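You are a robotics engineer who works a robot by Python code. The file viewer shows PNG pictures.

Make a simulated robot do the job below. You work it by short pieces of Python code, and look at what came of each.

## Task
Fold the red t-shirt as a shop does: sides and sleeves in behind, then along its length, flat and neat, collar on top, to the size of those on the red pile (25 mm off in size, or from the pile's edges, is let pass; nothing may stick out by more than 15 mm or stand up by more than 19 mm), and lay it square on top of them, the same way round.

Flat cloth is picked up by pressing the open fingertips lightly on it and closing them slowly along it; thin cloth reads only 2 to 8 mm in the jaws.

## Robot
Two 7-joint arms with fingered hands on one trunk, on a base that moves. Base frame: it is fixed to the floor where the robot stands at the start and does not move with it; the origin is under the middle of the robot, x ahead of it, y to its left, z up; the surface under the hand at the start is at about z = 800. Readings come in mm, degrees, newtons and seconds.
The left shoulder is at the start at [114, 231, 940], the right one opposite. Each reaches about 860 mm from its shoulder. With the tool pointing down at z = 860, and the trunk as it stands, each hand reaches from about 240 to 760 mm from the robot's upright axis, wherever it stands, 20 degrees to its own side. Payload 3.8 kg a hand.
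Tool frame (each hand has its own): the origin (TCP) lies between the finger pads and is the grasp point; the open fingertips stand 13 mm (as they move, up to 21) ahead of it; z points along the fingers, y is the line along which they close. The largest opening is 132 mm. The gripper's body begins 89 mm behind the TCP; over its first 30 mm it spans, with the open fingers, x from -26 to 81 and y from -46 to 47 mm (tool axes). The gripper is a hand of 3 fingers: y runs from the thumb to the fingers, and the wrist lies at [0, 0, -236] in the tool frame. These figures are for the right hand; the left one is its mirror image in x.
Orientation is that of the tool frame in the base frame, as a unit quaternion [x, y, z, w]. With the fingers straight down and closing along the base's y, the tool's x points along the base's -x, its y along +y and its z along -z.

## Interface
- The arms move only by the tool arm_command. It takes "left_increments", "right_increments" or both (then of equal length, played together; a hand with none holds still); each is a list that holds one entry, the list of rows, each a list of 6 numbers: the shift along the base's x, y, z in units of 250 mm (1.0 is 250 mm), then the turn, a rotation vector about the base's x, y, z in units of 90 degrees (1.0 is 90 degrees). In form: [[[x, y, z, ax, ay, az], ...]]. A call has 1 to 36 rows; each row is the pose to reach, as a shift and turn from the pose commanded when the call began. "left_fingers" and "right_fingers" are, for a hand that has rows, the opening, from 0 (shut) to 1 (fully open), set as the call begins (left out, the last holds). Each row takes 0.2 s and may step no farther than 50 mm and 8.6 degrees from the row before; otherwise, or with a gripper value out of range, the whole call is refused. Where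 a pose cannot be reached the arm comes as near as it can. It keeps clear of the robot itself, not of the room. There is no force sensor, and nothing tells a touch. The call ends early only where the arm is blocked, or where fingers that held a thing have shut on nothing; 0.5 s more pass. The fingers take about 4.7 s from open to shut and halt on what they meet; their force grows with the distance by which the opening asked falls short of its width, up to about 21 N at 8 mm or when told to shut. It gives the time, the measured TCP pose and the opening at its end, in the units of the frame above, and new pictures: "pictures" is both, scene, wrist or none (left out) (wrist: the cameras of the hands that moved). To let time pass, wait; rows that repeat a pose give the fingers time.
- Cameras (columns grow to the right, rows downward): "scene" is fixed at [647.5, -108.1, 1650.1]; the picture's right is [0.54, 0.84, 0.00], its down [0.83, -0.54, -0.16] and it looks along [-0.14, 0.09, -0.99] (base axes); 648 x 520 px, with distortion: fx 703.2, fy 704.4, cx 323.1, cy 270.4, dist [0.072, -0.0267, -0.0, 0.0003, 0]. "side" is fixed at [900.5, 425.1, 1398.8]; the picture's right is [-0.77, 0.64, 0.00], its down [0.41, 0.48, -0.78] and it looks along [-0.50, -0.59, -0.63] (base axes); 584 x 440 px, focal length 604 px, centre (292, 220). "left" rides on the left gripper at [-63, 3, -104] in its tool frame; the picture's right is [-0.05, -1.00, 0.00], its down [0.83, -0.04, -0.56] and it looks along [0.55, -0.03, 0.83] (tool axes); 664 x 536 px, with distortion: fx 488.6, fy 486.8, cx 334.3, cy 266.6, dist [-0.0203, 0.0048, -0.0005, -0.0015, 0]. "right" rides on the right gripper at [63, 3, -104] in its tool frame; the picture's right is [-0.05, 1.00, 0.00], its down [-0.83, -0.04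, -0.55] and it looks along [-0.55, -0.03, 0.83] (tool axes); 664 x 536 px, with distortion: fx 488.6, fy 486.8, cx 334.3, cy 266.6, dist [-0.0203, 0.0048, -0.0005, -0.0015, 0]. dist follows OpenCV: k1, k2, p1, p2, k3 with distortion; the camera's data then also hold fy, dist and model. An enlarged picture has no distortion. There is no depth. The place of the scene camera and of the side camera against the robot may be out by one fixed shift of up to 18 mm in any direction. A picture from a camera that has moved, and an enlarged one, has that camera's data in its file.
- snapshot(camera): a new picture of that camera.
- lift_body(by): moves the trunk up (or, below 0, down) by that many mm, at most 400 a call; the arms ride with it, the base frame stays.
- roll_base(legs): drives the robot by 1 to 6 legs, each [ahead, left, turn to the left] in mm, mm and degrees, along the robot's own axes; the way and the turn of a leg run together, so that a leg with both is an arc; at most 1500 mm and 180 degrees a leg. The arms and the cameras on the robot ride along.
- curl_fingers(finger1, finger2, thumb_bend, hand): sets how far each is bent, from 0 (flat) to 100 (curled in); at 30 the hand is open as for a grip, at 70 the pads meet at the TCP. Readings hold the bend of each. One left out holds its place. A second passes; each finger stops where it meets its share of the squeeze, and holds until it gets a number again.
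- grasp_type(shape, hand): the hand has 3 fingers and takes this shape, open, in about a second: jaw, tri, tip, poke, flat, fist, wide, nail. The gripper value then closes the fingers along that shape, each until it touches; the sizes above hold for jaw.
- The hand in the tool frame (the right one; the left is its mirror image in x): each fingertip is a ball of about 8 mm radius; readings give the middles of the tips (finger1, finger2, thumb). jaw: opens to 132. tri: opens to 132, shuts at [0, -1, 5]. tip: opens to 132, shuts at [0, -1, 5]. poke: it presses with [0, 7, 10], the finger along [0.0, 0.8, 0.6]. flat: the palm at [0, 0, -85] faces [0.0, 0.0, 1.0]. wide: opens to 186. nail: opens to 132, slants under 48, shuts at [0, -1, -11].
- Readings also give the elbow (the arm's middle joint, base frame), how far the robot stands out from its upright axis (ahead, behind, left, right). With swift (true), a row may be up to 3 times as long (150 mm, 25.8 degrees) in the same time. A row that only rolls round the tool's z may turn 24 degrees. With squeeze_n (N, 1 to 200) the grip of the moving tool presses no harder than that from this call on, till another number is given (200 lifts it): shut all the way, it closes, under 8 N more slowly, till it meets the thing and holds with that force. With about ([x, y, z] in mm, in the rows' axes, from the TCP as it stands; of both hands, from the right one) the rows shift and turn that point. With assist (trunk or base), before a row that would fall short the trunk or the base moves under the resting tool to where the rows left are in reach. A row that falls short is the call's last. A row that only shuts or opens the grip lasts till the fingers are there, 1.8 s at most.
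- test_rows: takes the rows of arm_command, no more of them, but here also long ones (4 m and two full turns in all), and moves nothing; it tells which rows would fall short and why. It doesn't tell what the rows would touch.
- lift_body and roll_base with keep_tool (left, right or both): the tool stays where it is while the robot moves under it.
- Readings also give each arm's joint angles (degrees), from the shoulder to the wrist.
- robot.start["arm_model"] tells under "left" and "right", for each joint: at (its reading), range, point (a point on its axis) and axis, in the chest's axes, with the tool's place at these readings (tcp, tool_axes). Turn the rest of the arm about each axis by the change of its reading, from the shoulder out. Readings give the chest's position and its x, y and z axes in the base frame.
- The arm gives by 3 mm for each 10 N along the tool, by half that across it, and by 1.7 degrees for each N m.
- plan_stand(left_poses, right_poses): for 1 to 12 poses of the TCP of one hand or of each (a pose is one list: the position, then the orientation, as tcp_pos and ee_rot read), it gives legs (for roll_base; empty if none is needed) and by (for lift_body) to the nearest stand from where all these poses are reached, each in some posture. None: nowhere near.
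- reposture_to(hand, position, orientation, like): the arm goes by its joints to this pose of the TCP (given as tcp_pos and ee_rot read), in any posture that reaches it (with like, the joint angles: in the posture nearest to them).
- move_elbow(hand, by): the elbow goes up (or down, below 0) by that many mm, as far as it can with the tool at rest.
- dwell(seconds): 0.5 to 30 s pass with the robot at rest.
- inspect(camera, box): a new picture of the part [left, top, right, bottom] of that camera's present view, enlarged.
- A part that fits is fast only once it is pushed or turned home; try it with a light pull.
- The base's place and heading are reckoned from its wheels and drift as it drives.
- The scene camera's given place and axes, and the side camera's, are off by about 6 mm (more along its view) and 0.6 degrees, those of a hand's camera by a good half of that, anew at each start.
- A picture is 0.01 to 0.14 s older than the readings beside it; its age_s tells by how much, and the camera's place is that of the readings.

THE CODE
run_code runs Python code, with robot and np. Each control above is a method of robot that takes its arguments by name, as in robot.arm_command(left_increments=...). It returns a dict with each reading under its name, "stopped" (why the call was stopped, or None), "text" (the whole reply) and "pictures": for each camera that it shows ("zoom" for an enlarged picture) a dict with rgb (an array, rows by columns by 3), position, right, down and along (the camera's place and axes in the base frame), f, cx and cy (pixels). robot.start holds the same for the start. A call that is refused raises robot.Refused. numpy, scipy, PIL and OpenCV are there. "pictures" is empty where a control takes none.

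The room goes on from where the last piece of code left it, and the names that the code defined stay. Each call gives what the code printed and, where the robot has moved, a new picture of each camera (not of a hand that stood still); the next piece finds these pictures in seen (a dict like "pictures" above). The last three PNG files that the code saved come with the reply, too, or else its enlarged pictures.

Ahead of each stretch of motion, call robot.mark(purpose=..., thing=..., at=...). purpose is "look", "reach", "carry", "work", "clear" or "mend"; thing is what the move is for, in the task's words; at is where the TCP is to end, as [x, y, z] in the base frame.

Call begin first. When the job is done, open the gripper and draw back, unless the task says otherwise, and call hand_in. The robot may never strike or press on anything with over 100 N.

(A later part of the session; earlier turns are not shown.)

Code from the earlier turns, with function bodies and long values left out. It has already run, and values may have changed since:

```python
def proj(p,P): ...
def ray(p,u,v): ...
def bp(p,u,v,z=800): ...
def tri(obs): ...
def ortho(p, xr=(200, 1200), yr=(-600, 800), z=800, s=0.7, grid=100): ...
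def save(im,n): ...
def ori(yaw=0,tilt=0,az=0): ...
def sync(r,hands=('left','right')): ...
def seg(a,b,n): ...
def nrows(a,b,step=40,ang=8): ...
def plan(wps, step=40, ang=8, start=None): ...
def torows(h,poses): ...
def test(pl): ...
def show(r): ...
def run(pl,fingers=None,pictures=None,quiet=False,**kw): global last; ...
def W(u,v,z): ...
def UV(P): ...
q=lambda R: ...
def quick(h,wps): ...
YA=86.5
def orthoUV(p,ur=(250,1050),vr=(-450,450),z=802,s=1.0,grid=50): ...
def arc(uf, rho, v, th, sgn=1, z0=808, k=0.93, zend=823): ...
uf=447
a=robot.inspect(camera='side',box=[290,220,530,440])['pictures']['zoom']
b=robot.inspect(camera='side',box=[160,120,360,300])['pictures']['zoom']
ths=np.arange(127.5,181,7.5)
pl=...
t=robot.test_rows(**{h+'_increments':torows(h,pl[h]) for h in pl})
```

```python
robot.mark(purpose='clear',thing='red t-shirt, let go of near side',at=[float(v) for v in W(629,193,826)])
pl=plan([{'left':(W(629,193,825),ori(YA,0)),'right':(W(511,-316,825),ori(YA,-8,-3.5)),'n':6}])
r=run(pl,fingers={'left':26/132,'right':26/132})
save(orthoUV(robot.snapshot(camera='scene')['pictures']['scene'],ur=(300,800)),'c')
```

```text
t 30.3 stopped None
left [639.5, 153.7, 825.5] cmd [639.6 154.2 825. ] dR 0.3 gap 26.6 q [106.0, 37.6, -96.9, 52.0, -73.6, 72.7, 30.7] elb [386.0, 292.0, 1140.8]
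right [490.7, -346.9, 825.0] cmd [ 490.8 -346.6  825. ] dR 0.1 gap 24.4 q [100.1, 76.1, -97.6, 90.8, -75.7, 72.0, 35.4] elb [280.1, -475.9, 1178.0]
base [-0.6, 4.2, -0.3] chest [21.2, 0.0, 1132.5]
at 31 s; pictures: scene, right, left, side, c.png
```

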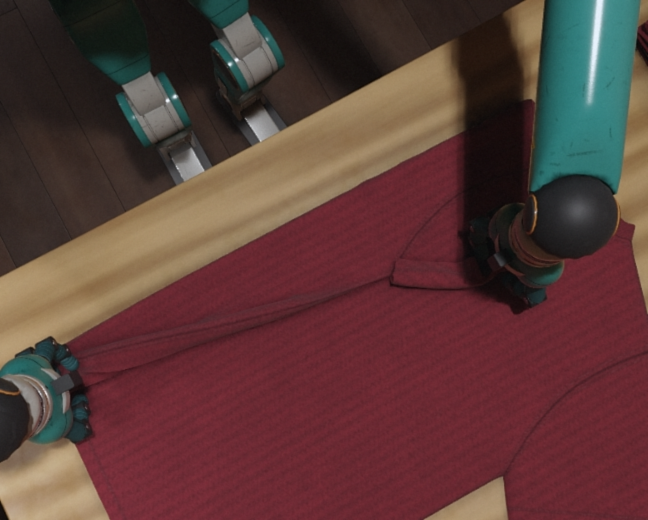

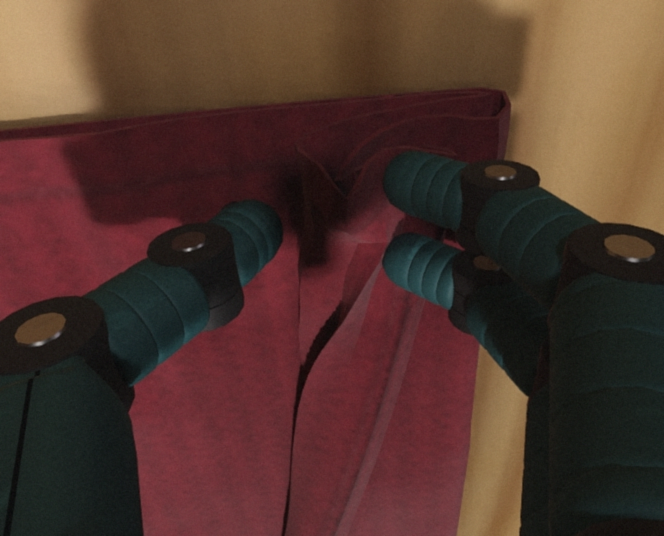

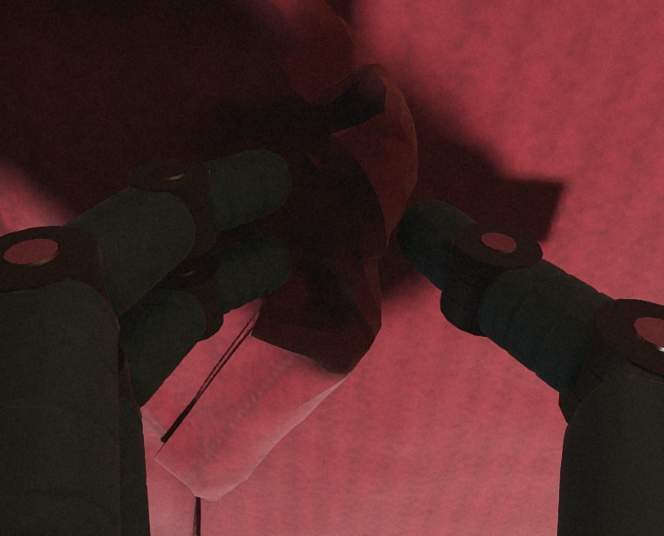

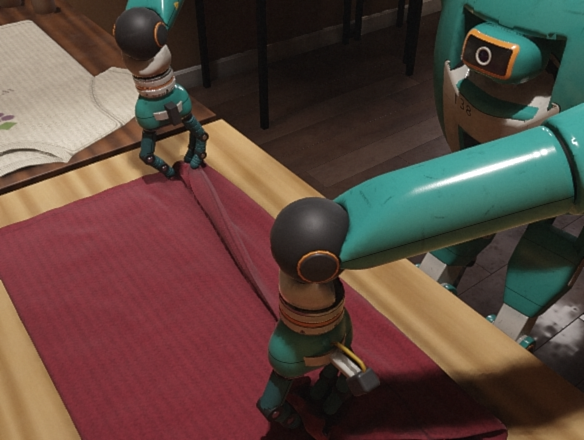

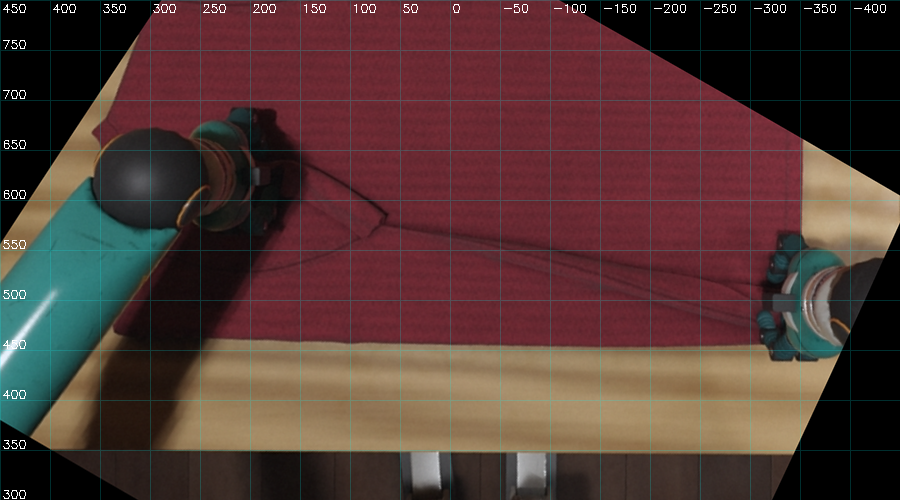

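```python
a=robot.inspect(camera='right',box=[250,70,550,312])['pictures']['zoom']
b=robot.inspect(camera='left',box=[130,0,530,520])['pictures']['zoom']
c=robot.inspect(camera='side',box=[140,130,300,330])['pictures']['zoom']
def gam(im,g=0.55): return (255*(im/255.)**g).astype(np.uint8)
save(gam(a['rgb']),'a');save(gam(b['rgb']),'b');save(gam(c['rgb'],0.7),'c')
```

```text
at 31 s; pictures: a.png, b.png, c.png
```

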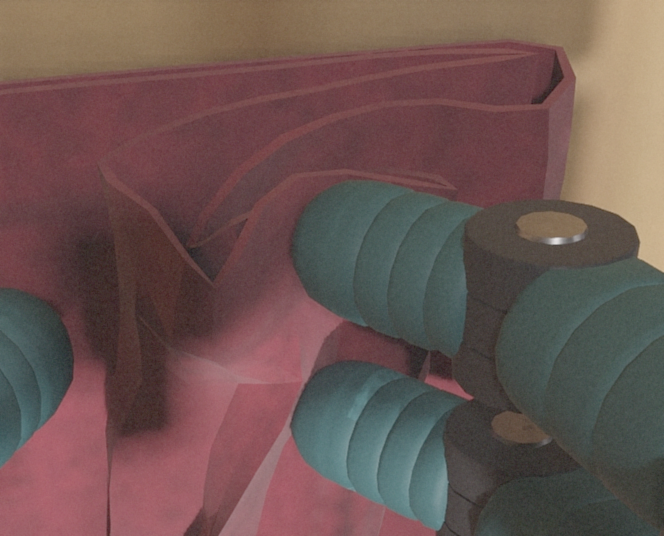

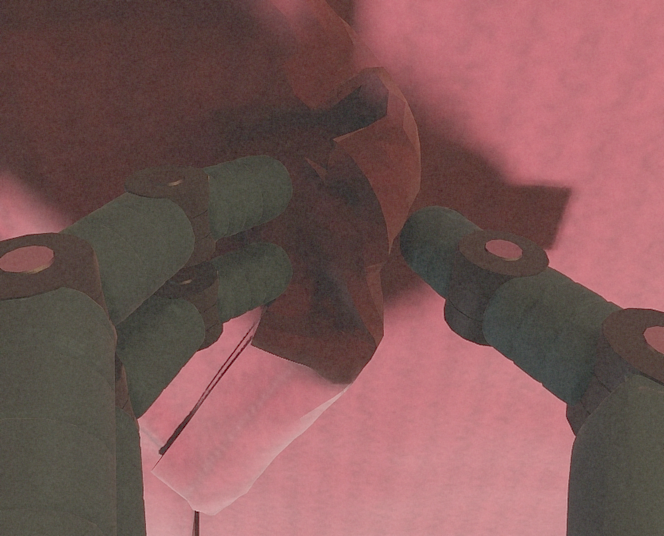

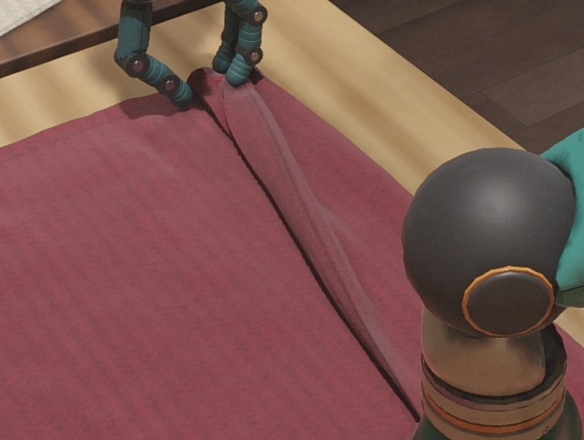

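```python
def at_tip(P,R,off): return (np.asarray(P)-R.apply(off),R)
offF=[0,21,5]
robot.mark(purpose='work',thing='red t-shirt, stroke near edge flat',at=[float(v) for v in W(720,190,830)])
pl=plan([{'left':at_tip(W(625,191,819),ori(YA,8,-3.5),offF),'right':at_tip(W(505,-316,819),ori(YA,2,-3.5),offF),'n':2},
         {'left':at_tip(W(705,186,818.5),ori(YA,22,-3.5),offF),'right':at_tip(W(590,-316,818.5),ori(YA,10,-3.5),offF),'n':8},
         {'left':at_tip(W(712,186,850),ori(YA,24,-3.5),offF),'right':at_tip(W(600,-316,850),ori(YA,10,-3.5),offF),'n':2}])
t=robot.test_rows(**{h+'_increments':torows(h,pl[h]) for h in pl}); print(t['text'])
if 'every row is in reach' in t['text']:
    r=run(pl)
    save(gam(orthoUV(robot.snapshot(camera='scene')['pictures']['scene'],ur=(300,900)),0.7),'c')
```

```text
every row is in reach
left fingertips at the last pose, as now bent (base frame): [[722.0, 154.0, 850.0], [721.0, 130.0, 850.0], [760.0, 139.0, 869.0]]
right fingertips at the last pose, as now bent (base frame): [[579.0, -364.0, 849.0], [581.0, -340.0, 850.0], [622.0, -355.0, 857.0]]
t 33.6 stopped None
left [738.7, 140.6, 862.8] cmd [739.1 141.1 863.1] dR 0.2 gap 26.6 q [109.4, 36.8, -100.1, 50.8, -84.3, 53.2, 36.7] elb [387.1, 283.1, 1154.0]
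right [599.6, -353.4, 858.2] cmd [ 599.4 -353.2  858.6] dR 0.2 gap 24.1 q [102.8, 73.0, -95.3, 82.0, -83.3, 62.6, 34.4] elb [295.2, -462.1, 1181.0]
base [-0.6, 4.2, -0.3] chest [21.8, 0.1, 1130.7]
at 34 s; pictures: scene, right, left, side, c.png
```

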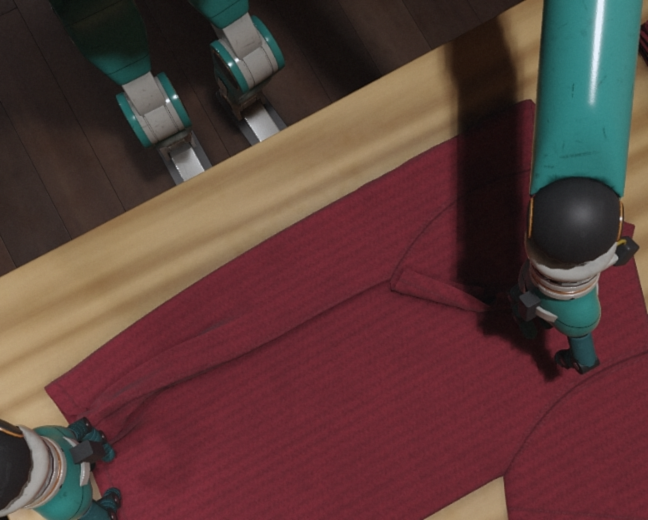

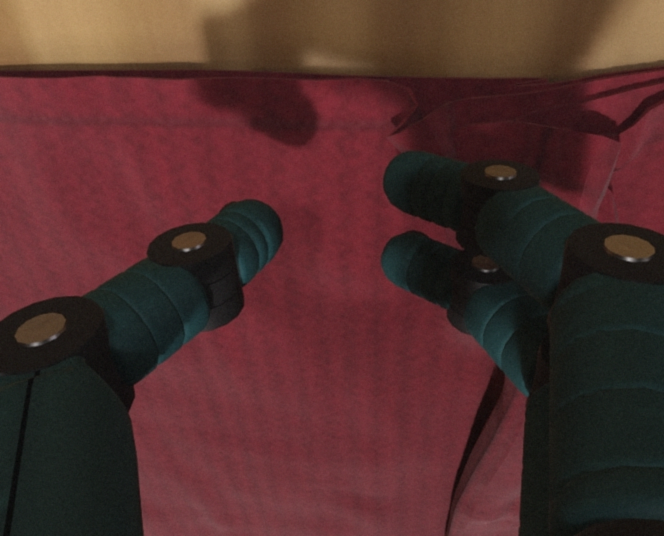

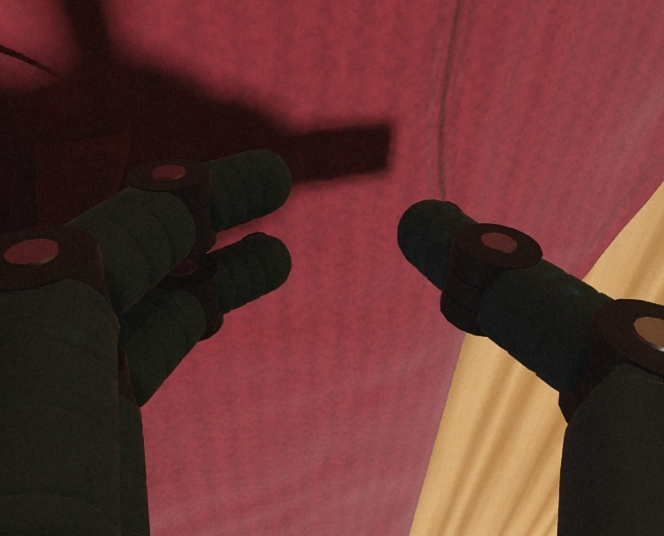

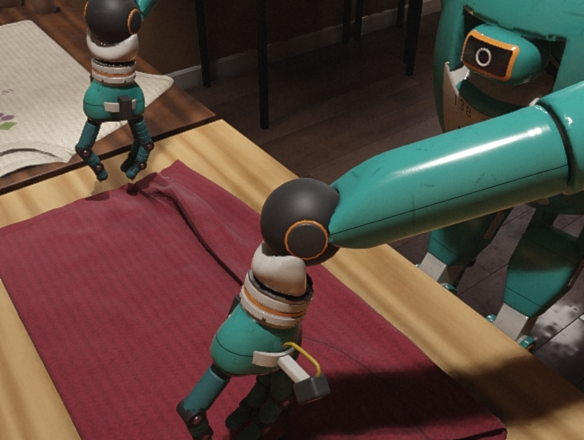

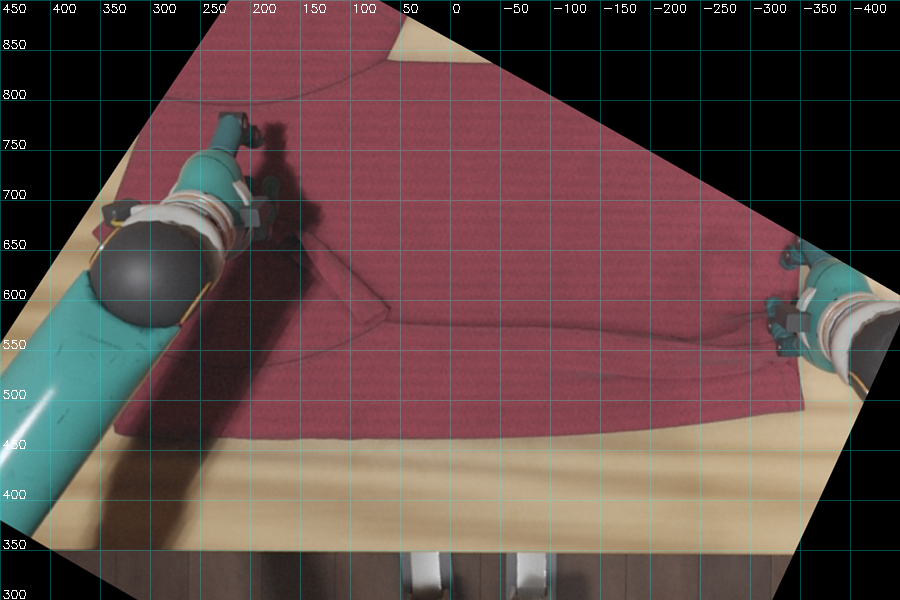

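```python
a=robot.inspect(camera='right',box=[360,30,660,272])['pictures']['zoom']
b=robot.inspect(camera='scene',box=[30,300,270,492])['pictures']['zoom']
c=robot.inspect(camera='side',box=[90,140,250,280])['pictures']['zoom']
save(gam(a['rgb']),'a');save(gam(b['rgb']),'b');save(gam(c['rgb'],0.7),'c')
```

```text
at 34 s; pictures: a.png, b.png, c.png
```

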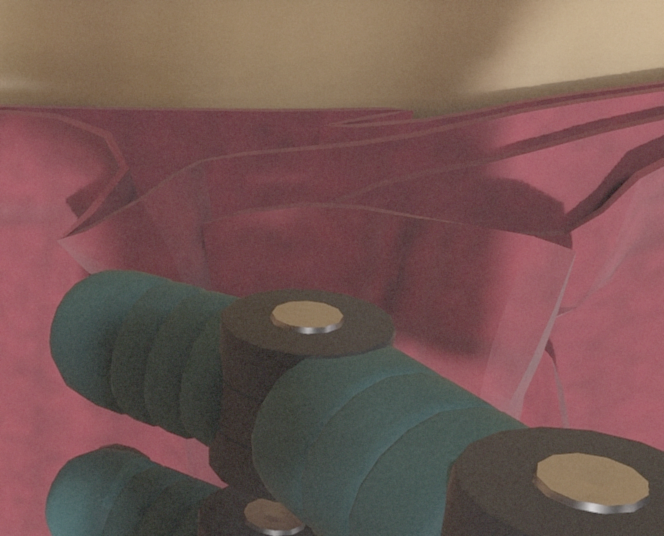

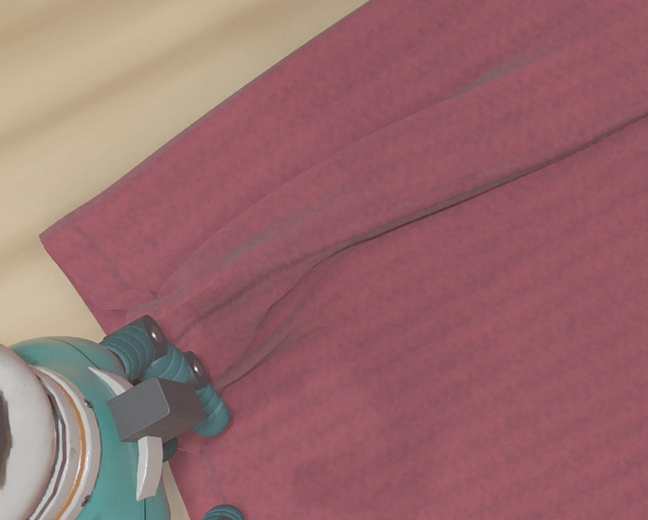

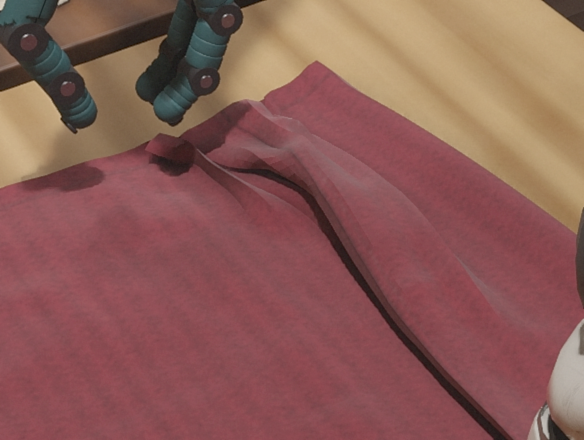

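```python
robot.mark(purpose='mend',thing='red t-shirt, hem corner of the near fold',at=[float(v) for v in W(490,-322,822)])
Rr=ori(YA,12,-3.5)
pl=plan([{'right':at_tip(W(510,-324,845),Rr,offF),'step':30},{'right':at_tip(W(505,-324,822),Rr,offF),'n':2},{'right':at_tip(W(505,-324,812),Rr,offF),'n':2}])
r=run(pl)
```

```text
t 35.7 stopped None
left [738.6, 140.7, 863.2] cmd [739.1 141.1 863.1] dR 0.2 gap 26.6 q [109.2, 36.7, -100.1, 50.6, -84.2, 53.2, 36.5] elb [387.1, 283.1, 1154.0]
right [503.5, -354.8, 822.6] cmd [ 503.7 -355.4  821.3] dR 0.1 gap 24.1 q [99.8, 85.7, -99.8, 107.8, -96.9, 54.4, 50.9] elb [238.0, -506.1, 1190.0]
base [-0.6, 4.2, -0.3] chest [21.3, 0.3, 1131.2]
at 36 s; pictures: scene, right, side
```

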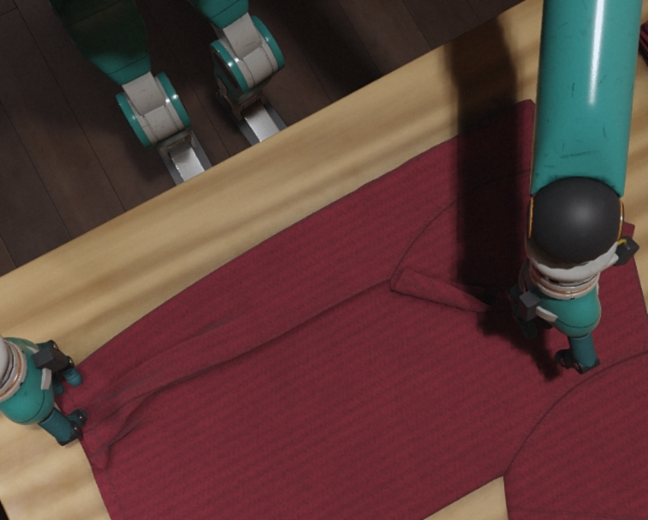

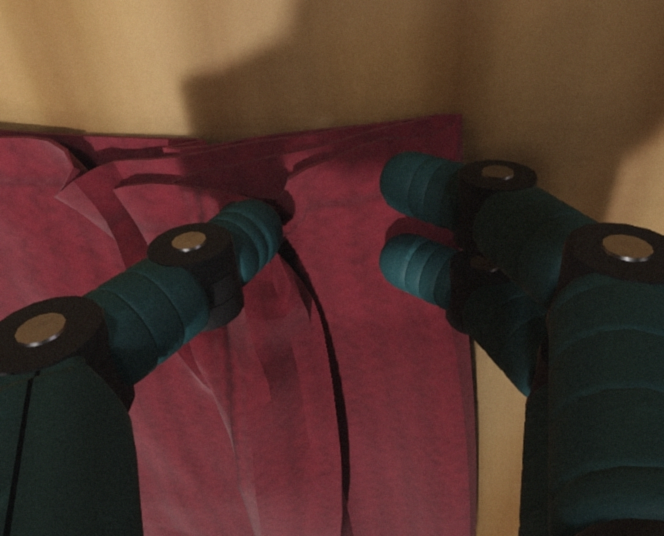

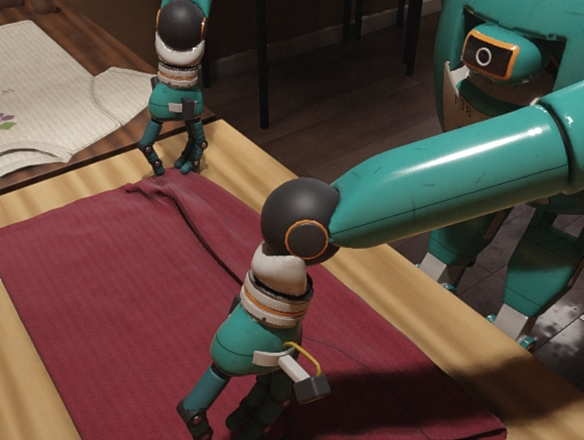

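```python
pl=plan([{'right':at_tip(W(503,-324,811),Rr,offF),'n':1},{'right':at_tip(W(468,-324,811),Rr,offF),'n':5}])
r=run(pl)
a=robot.inspect(camera='right',box=[0,60,500,464])['pictures']['zoom']
c=robot.inspect(camera='side',box=[110,130,290,300])['pictures']['zoom']
save(gam(a['rgb']),'a');save(gam(c['rgb'],0.7),'b')
save(gam(orthoUV(robot.snapshot(camera='scene')['pictures']['scene'],ur=(400,750),vr=(-400,50),s=2),0.7),'c')
```

```text
t 37.4 stopped None
left [738.6, 140.7, 862.9] cmd [739.1 141.1 863.1] dR 0.2 gap 26.6 q [109.2, 36.7, -100.1, 50.7, -84.2, 53.2, 36.6] elb [387.1, 283.1, 1154.0]
right [468.8, -352.5, 822.0] cmd [ 466.8 -353.2  820.3] dR 0.2 gap 24.4 q [98.6, 90.0, -99.8, 115.9, -101.3, 54.3, 55.8] elb [215.9, -518.0, 1193.9]
base [-0.6, 4.2, -0.3] chest [21.5, 0.3, 1131.2]
at 38 s; pictures: scene, right, side, a.png, b.png, c.png
```

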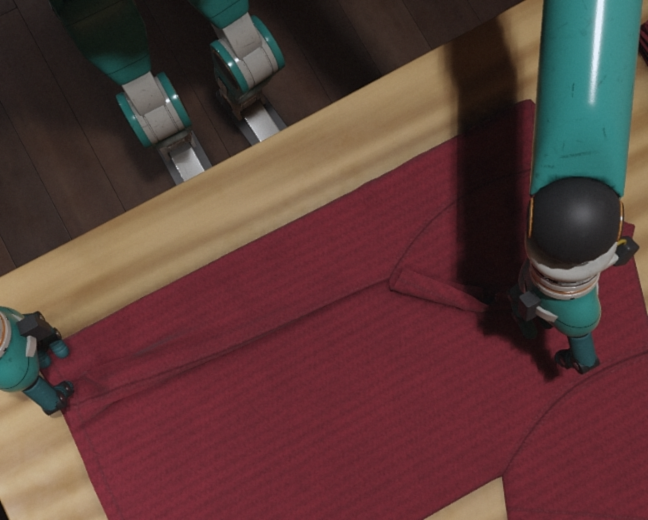

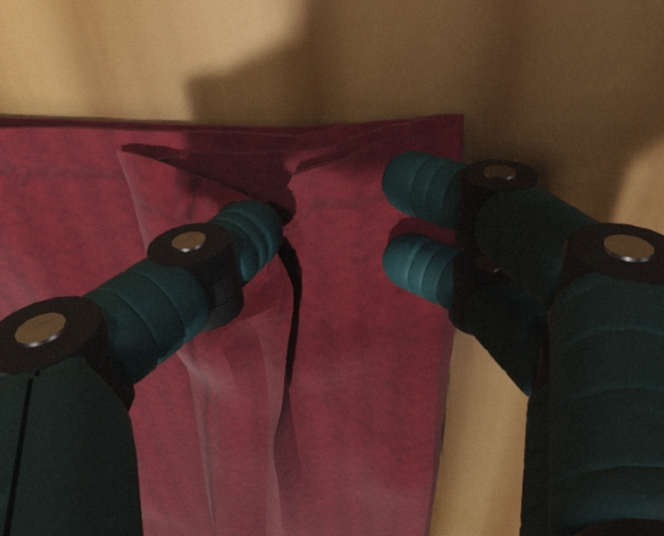

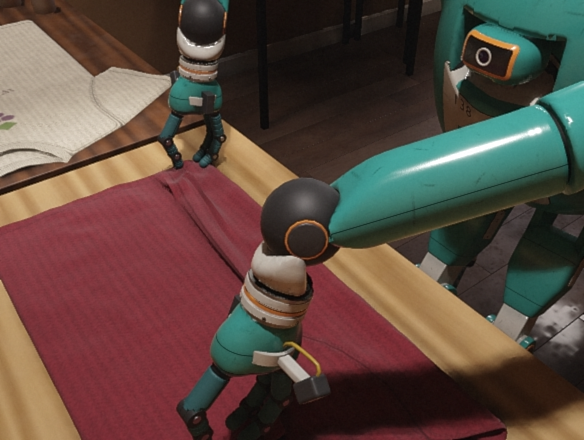

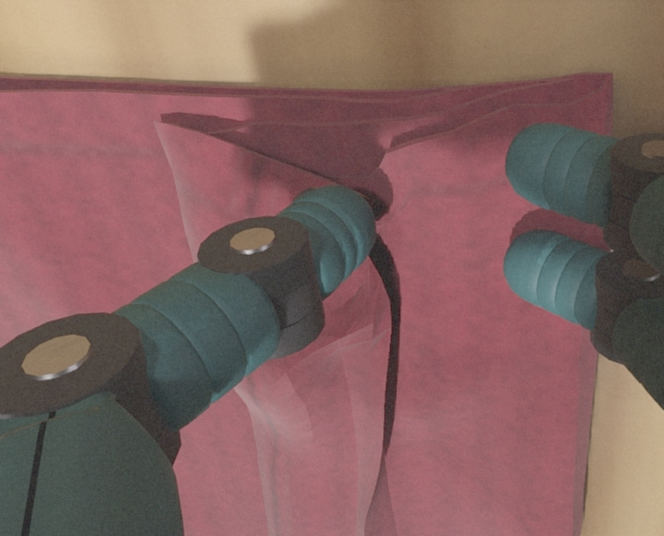

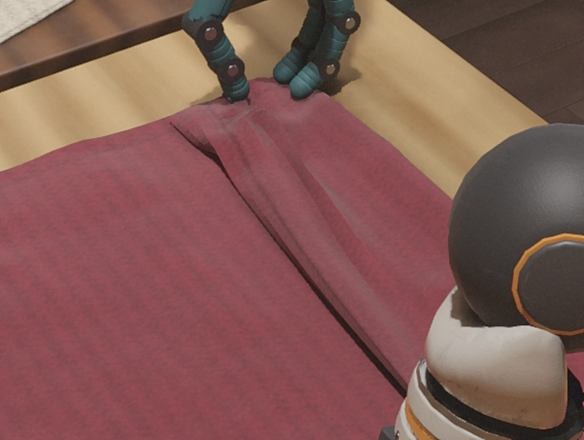

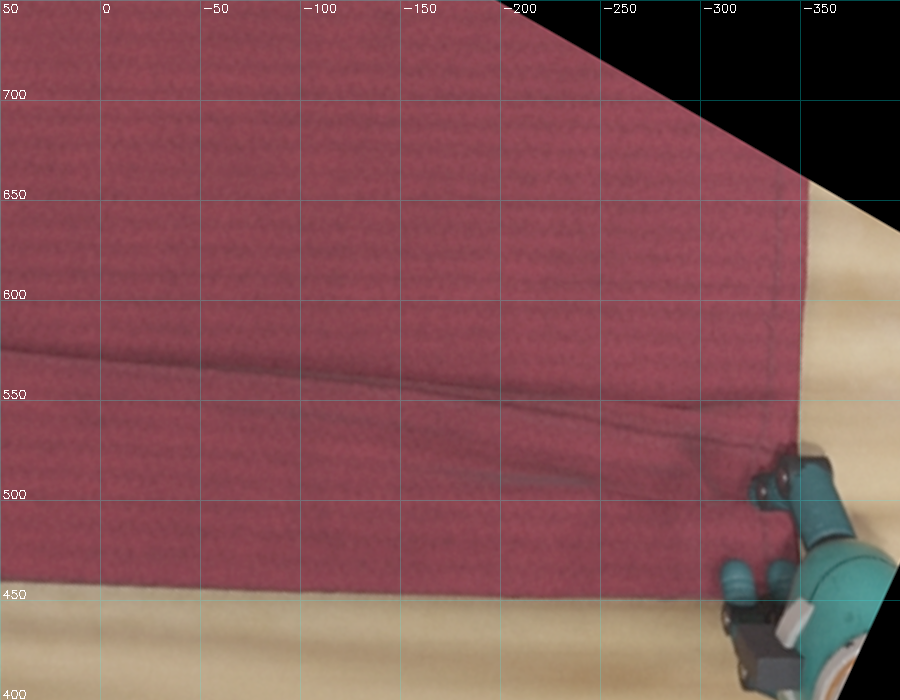

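```python
robot.mark(purpose='mend',thing='red t-shirt, smooth the near side at the hem',at=[float(v) for v in W(490,-324,817)])
pl=plan([{'right':at_tip(W(469,-324,811),ori(YA,0),offF),'n':3}])
r=run(pl); print(r['right_bend'],r['right_fingertips'])
r=robot.curl_fingers(thumb_bend=30,hand='right'); show(r); print(r['right_bend'],r['right_fingertips'])
c=robot.inspect(camera='side',box=[110,130,290,300])['pictures']['zoom']
save(gam(c['rgb'],0.7),'b')
save(gam(orthoUV(robot.snapshot(camera='scene')['pictures']['scene'],ur=(400,750),vr=(-400,50),s=2),0.7),'c')
```

```text
t 38.9 stopped None
left [738.6, 140.7, 863.1] cmd [739.1 141.1 863.1] dR 0.2 gap 26.6 q [109.2, 36.7, -100.1, 50.7, -84.2, 53.2, 36.6] elb [387.1, 283.1, 1154.0]
right [471.2, -352.6, 819.3] cmd [ 469.3 -353.3  816. ] dR 0.4 gap 25.2 q [99.5, 83.8, -98.7, 104.2, -85.4, 63.2, 43.7] elb [245.8, -501.0, 1187.0]
base [-0.6, 4.2, -0.3] chest [21.4, 0.5, 1131.2]
[61.0, 61.0, 63.0] [[12.8, 21.9, 5.1], [-11.7, 21.7, 4.6], [-0.5, -19.9, 4.4]]
t 40.2 stopped None
left [738.3, 140.7, 863.3] cmd [739.1 141.1 863.1] dR 0.1 gap 26.6 q [109.2, 36.7, -100.1, 50.7, -84.2, 53.2, 36.6] elb [387.1, 283.1, 1154.0]
right [470.7, -352.4, 819.4] cmd [ 469.3 -353.3  816. ] dR 0.4 gap 59.6 q [99.4, 83.9, -98.6, 104.2, -85.1, 63.1, 43.4] elb [246.0, -501.9, 1186.1]
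base [-0.6, 4.2, -0.3] chest [21.1, 0.3, 1131.6]
[62.0, 61.0, 53.0] [[11.7, 21.4, 5.8], [-11.8, 21.8, 5.8], [0.7, -51.7, 7.6]]
at 41 s; pictures: scene, right, side, b.png, c.png
```

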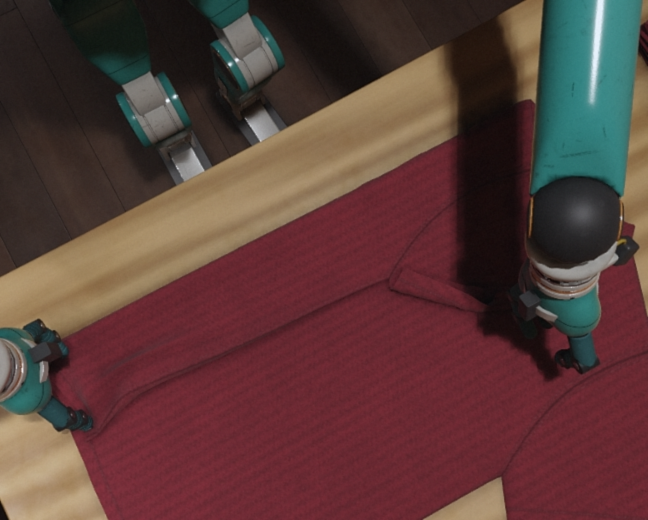

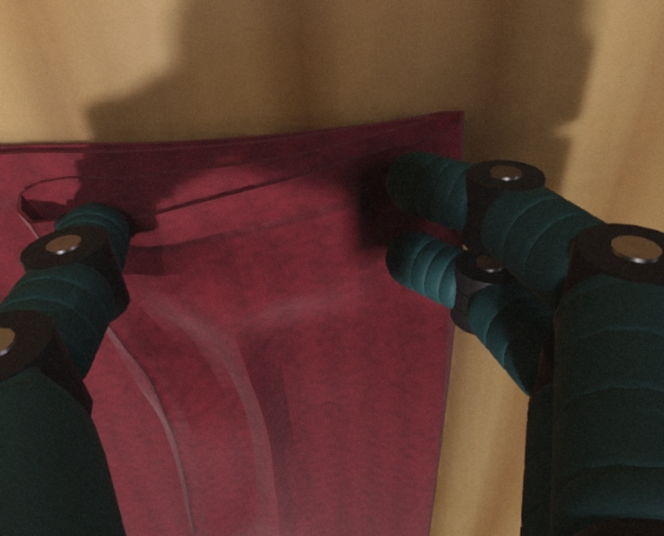

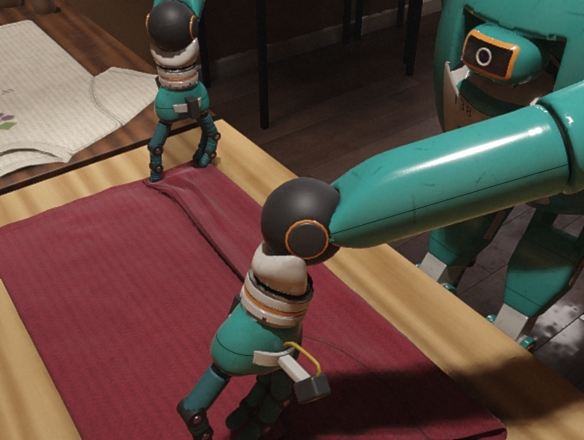

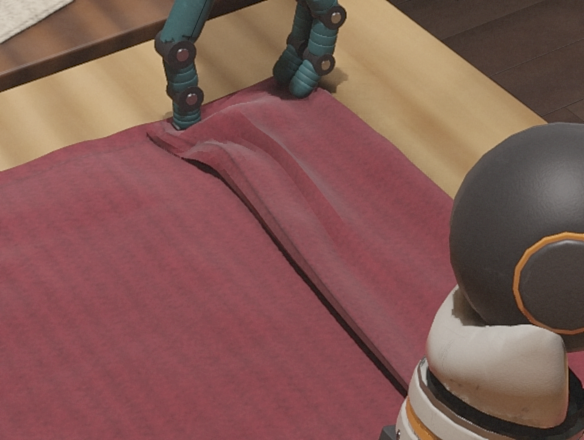

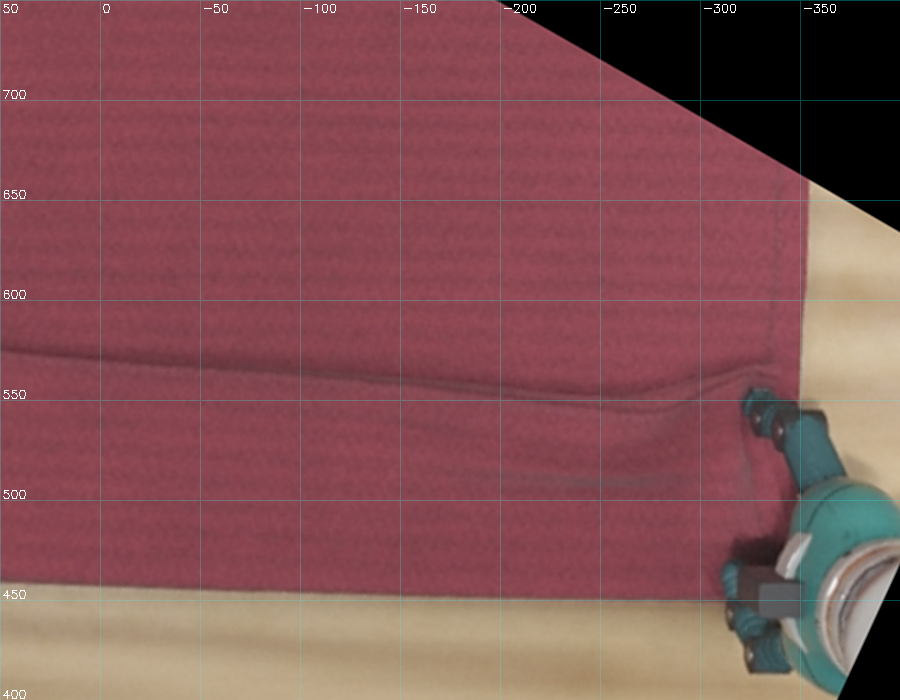

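```python
robot.mark(purpose='clear',thing='red t-shirt, lift off the hem',at=[float(v) for v in W(500,-324,900)])
r=run(plan([{'right':(W(490,-324,840),None),'n':2},{'right':(W(510,-324,900),None),'n':2}]))
a=robot.inspect(camera='scene',box=[370,200,570,360])['pictures']['zoom']
b=robot.snapshot(camera='left')['pictures']['left']
c=robot.inspect(camera='side',box=[110,130,290,300])['pictures']['zoom']
save(gam(a['rgb'],0.5),'a');save(gam(b['rgb'],0.4),'b');save(gam(c['rgb'],0.7),'c')
```

```text
t 42.6 stopped None
left [738.7, 140.6, 863.1] cmd [739.1 141.1 863.1] dR 0.2 gap 26.6 q [109.2, 36.7, -100.1, 50.6, -84.2, 53.2, 36.5] elb [386.9, 282.2, 1154.9]
right [489.8, -354.8, 900.1] cmd [ 489.3 -354.5  900. ] dR 0.3 gap 88.8 q [108.1, 85.8, -96.2, 101.1, -78.0, 73.6, 39.1] elb [240.0, -499.2, 1215.2]
base [-0.6, 4.2, -0.3] chest [21.6, -0.0, 1131.8]
at 43 s; pictures: scene, right, side, a.png, b.png, c.png
```

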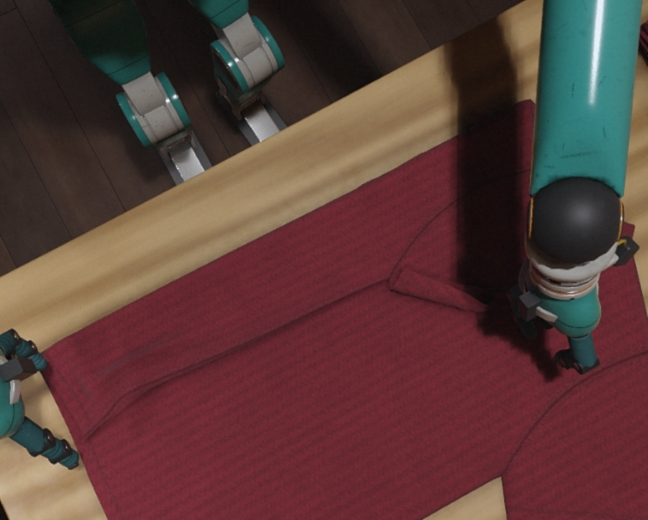

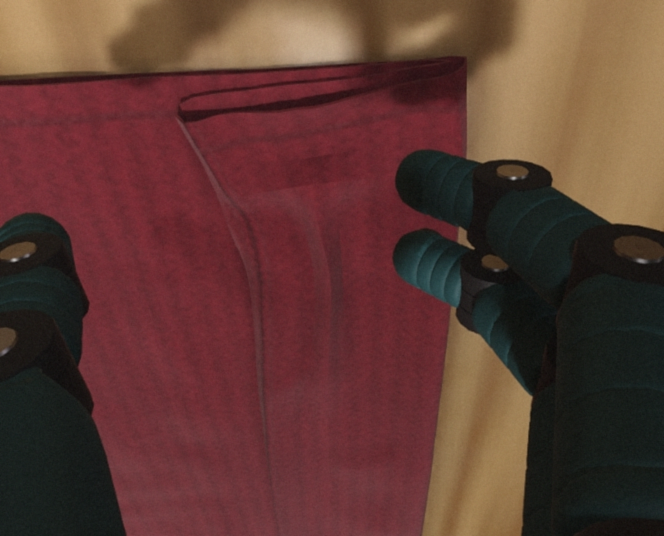

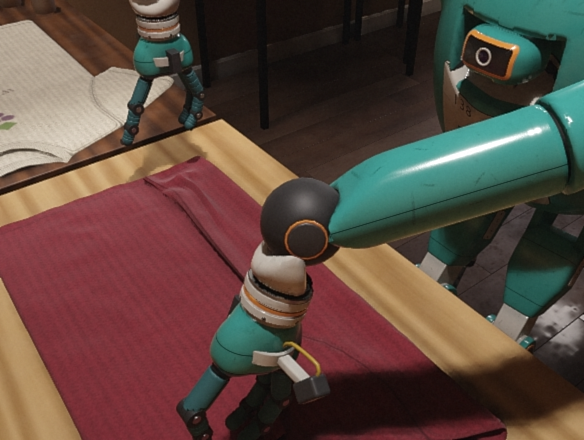

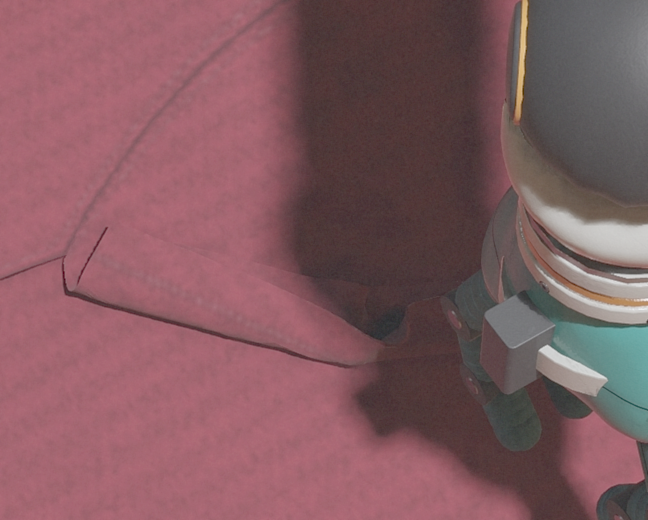

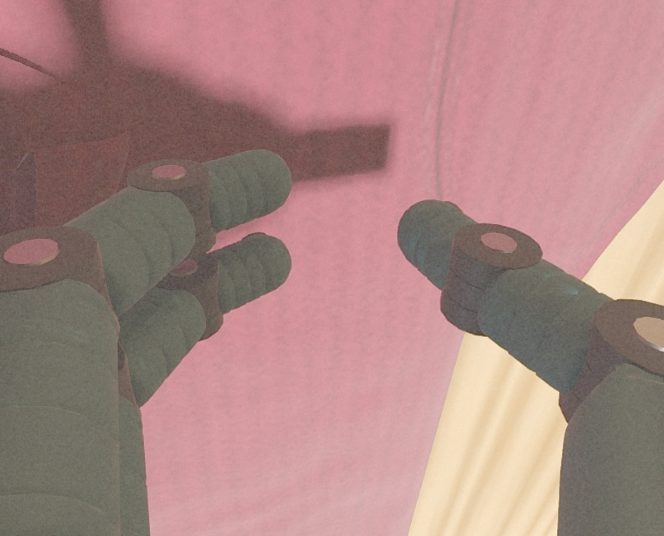

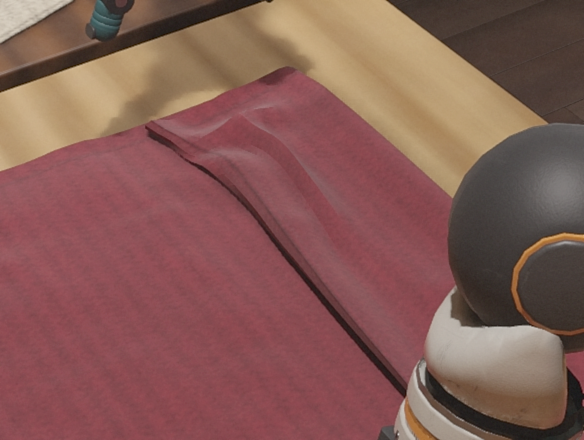

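```python
for n_,pt in dict(crease0=(68,292),crease1=(345,365),corner=(107,228),edge1=(250,270),edge2=(380,340),spot=(385,322),armpit=(63,257)).items(): print(n_,UV(bp(a,*pt,808)))
print('tip',UV(bp(b,130,130,806)),UV(bp(b,35,150,806)))
save(gam(orthoUV(a,ur=(520,720),vr=(30,260),s=3.5,z=808),0.5),'a')
zz=robot.inspect(camera='left',box=[0,20,240,260])['pictures']['zoom']
save(gam(zz['rgb'],0.35),'b')
```

```text
crease0 [592.   59.2 808. ]
crease1 [665.6 134.5 808. ]
corner [578.4  84.  808. ]
edge1 [618.1 122.2 808. ]
edge2 [664.1 150.6 808. ]
spot [659.3 155.7 808. ]
armpit [579.8  64.2 808. ]
tip [689.4 200.7 806. ] [664.3 197.3 806. ]
at 43 s; pictures: a.png, b.png
```

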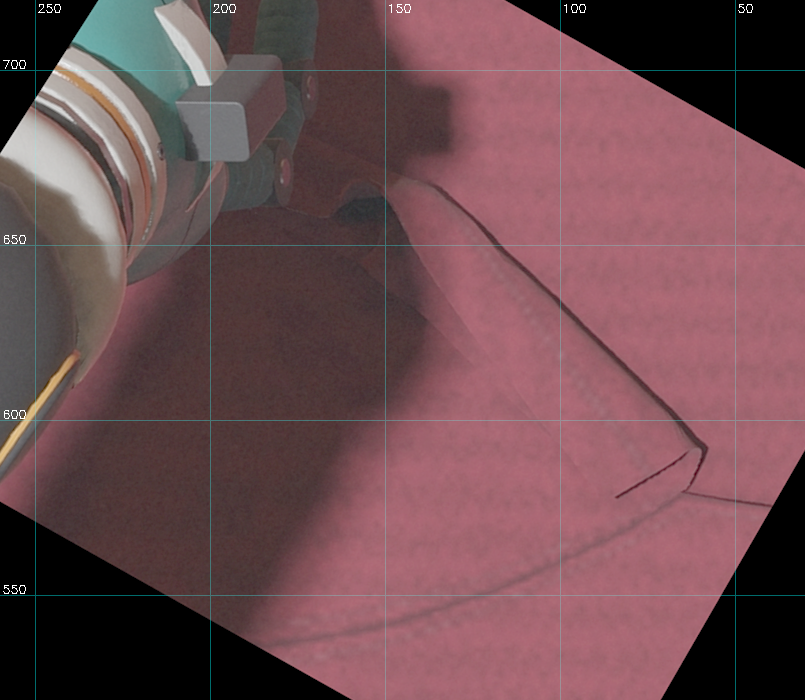

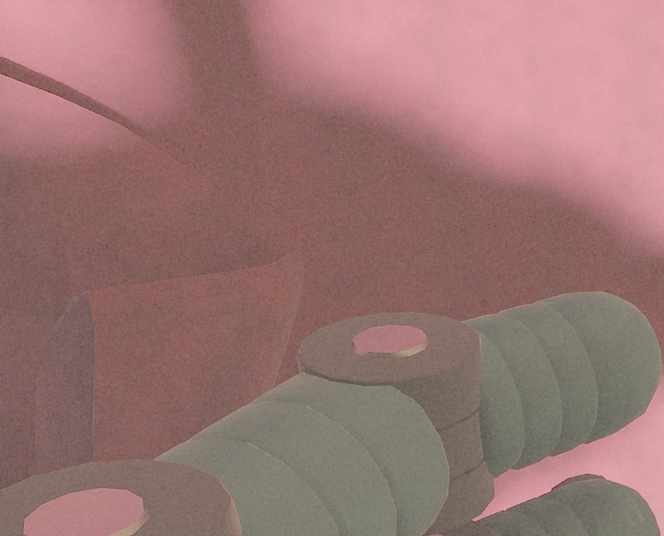

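```python
robot.mark(purpose='mend',thing='red t-shirt, smooth the near sleeve edge',at=[float(v) for v in W(593,119,818)])
Rl=ori(YA-41,3,-3.5-41); offT=[0,-22,4.4]
pl=plan([{'left':at_tip(W(612,106,850),Rl,offT),'step':30},{'left':at_tip(W(610,105,826),Rl,offT),'n':2},{'left':at_tip(W(610,105,815),Rl,offT),'n':2}])
r=run(pl); print(r['left_fingertips'])
```

```text
t 45.0 stopped None
left [599.1, 82.9, 819.1] cmd [599.4  83.1 818.2] dR 0.1 gap 26.6 q [107.8, 37.6, -97.0, 67.1, -77.7, 67.3, 5.3] elb [385.9, 289.0, 1149.9]
right [489.5, -354.5, 900.2] cmd [ 489.3 -354.5  900. ] dR 0.3 gap 88.8 q [108.1, 85.8, -96.2, 101.2, -78.1, 73.6, 39.2] elb [240.0, -499.2, 1215.2]
base [-0.6, 4.2, -0.3] chest [21.5, -0.0, 1131.8]
[[-12.3, 20.7, 5.1], [11.5, 21.2, 5.6], [0.3, -21.4, 3.7]]
at 45 s; pictures: scene, left, side
```

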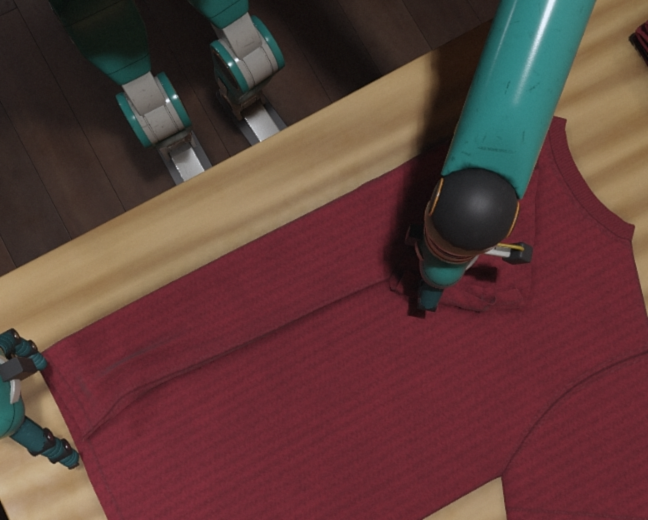

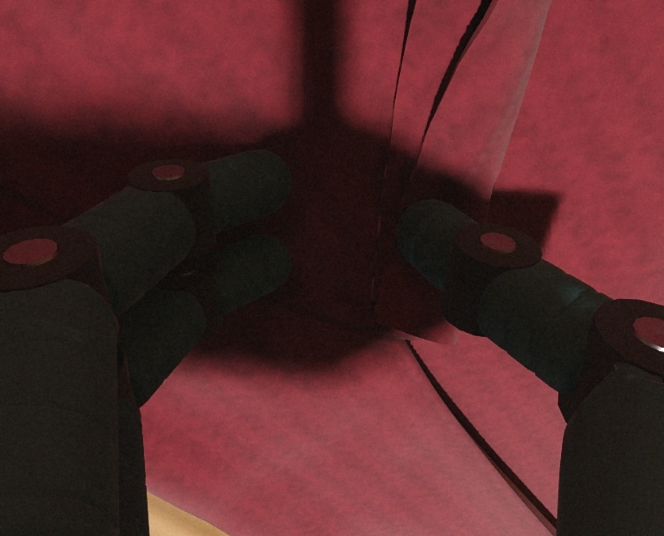

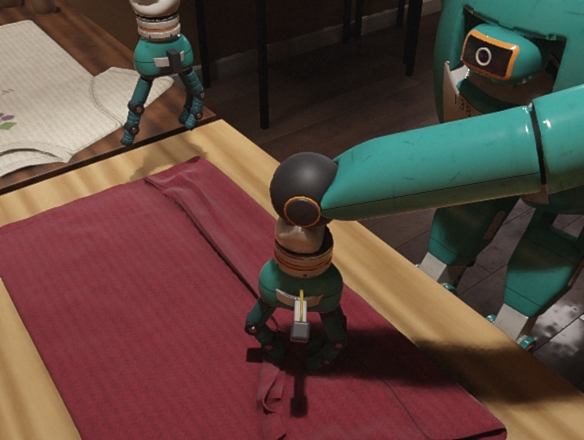

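```python
r=robot.curl_fingers(thumb_bend=30,hand='left'); show(r); print(r['left_bend'],r['left_fingertips'])
a=robot.snapshot(camera='left')['pictures']['left']
save(gam(a['rgb'],0.45),'a')
```

```text
t 46.4 stopped None
left [599.0, 83.0, 818.6] cmd [599.4  83.1 818.2] dR 0.1 gap 63.3 q [107.8, 37.5, -97.0, 67.1, -77.7, 67.3, 5.3] elb [385.9, 289.0, 1149.1]
right [489.4, -354.6, 900.1] cmd [ 489.3 -354.5  900. ] dR 0.3 gap 88.8 q [108.1, 85.8, -96.2, 101.2, -78.1, 73.6, 39.2] elb [240.0, -499.2, 1215.2]
base [-0.6, 4.2, -0.3] chest [21.4, -0.0, 1131.8]
[62.0, 62.0, 51.0] [[-12.3, 20.7, 5.1], [11.5, 21.2, 5.6], [0.4, -56.2, 6.9]]
at 47 s; pictures: scene, left, side, a.png
```

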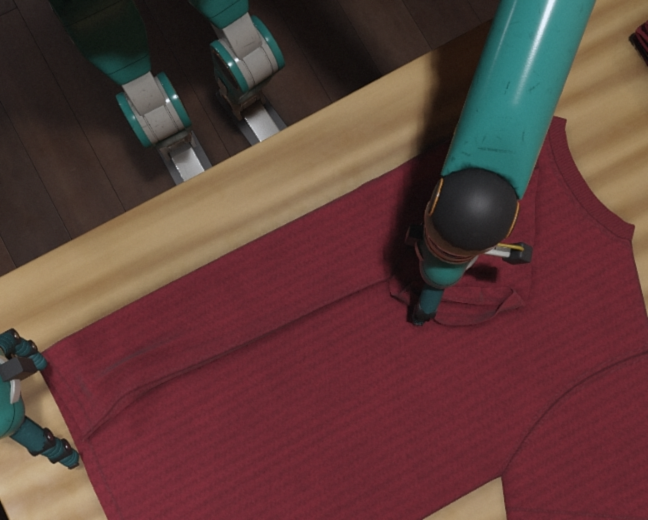

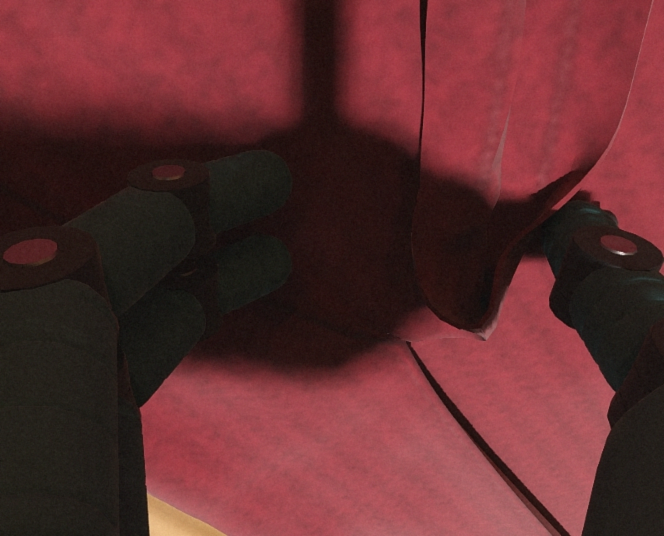

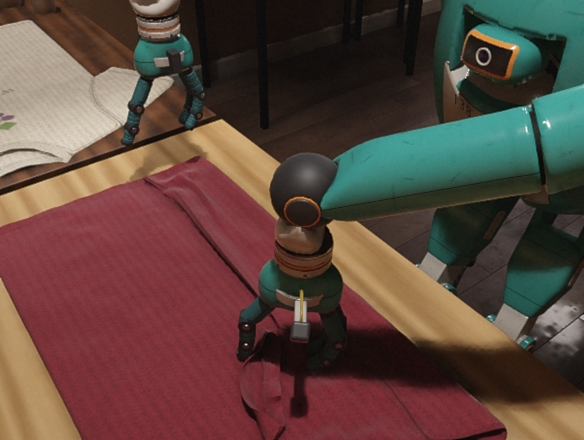

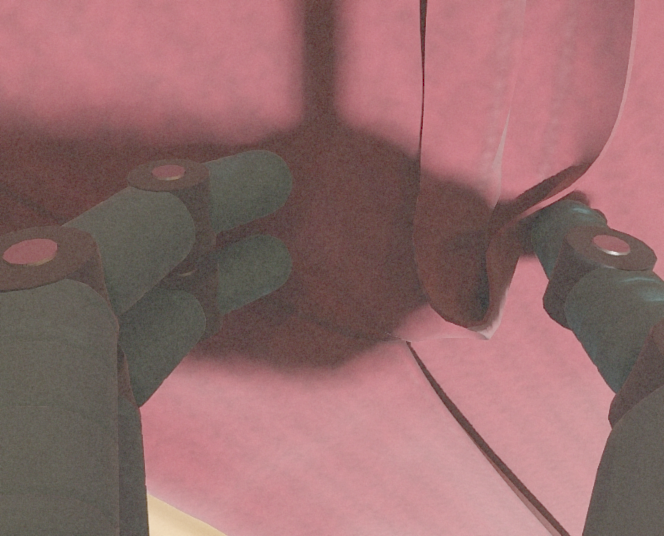

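```python
r=robot.test_rows(left_increments=[[[0,0,0,0,0,0]]]); print(r['text'])
a=robot.inspect(camera='scene',box=[370,220,550,364])['pictures']['zoom']
c=robot.inspect(camera='side',box=[200,310,340,440])['pictures']['zoom']
save(gam(orthoUV(a,ur=(520,720),vr=(30,260),s=3.5,z=808),0.5),'a');save(gam(c['rgb'],0.5),'c')
```

```text
every row is in reach
left fingertips at the last pose, as now bent (base frame): [[593.0, 106.0, 812.0], [576.0, 89.0, 812.0], [649.0, 34.0, 816.0]]
at 47 s; pictures: scene, left, side, a.png, c.png
```

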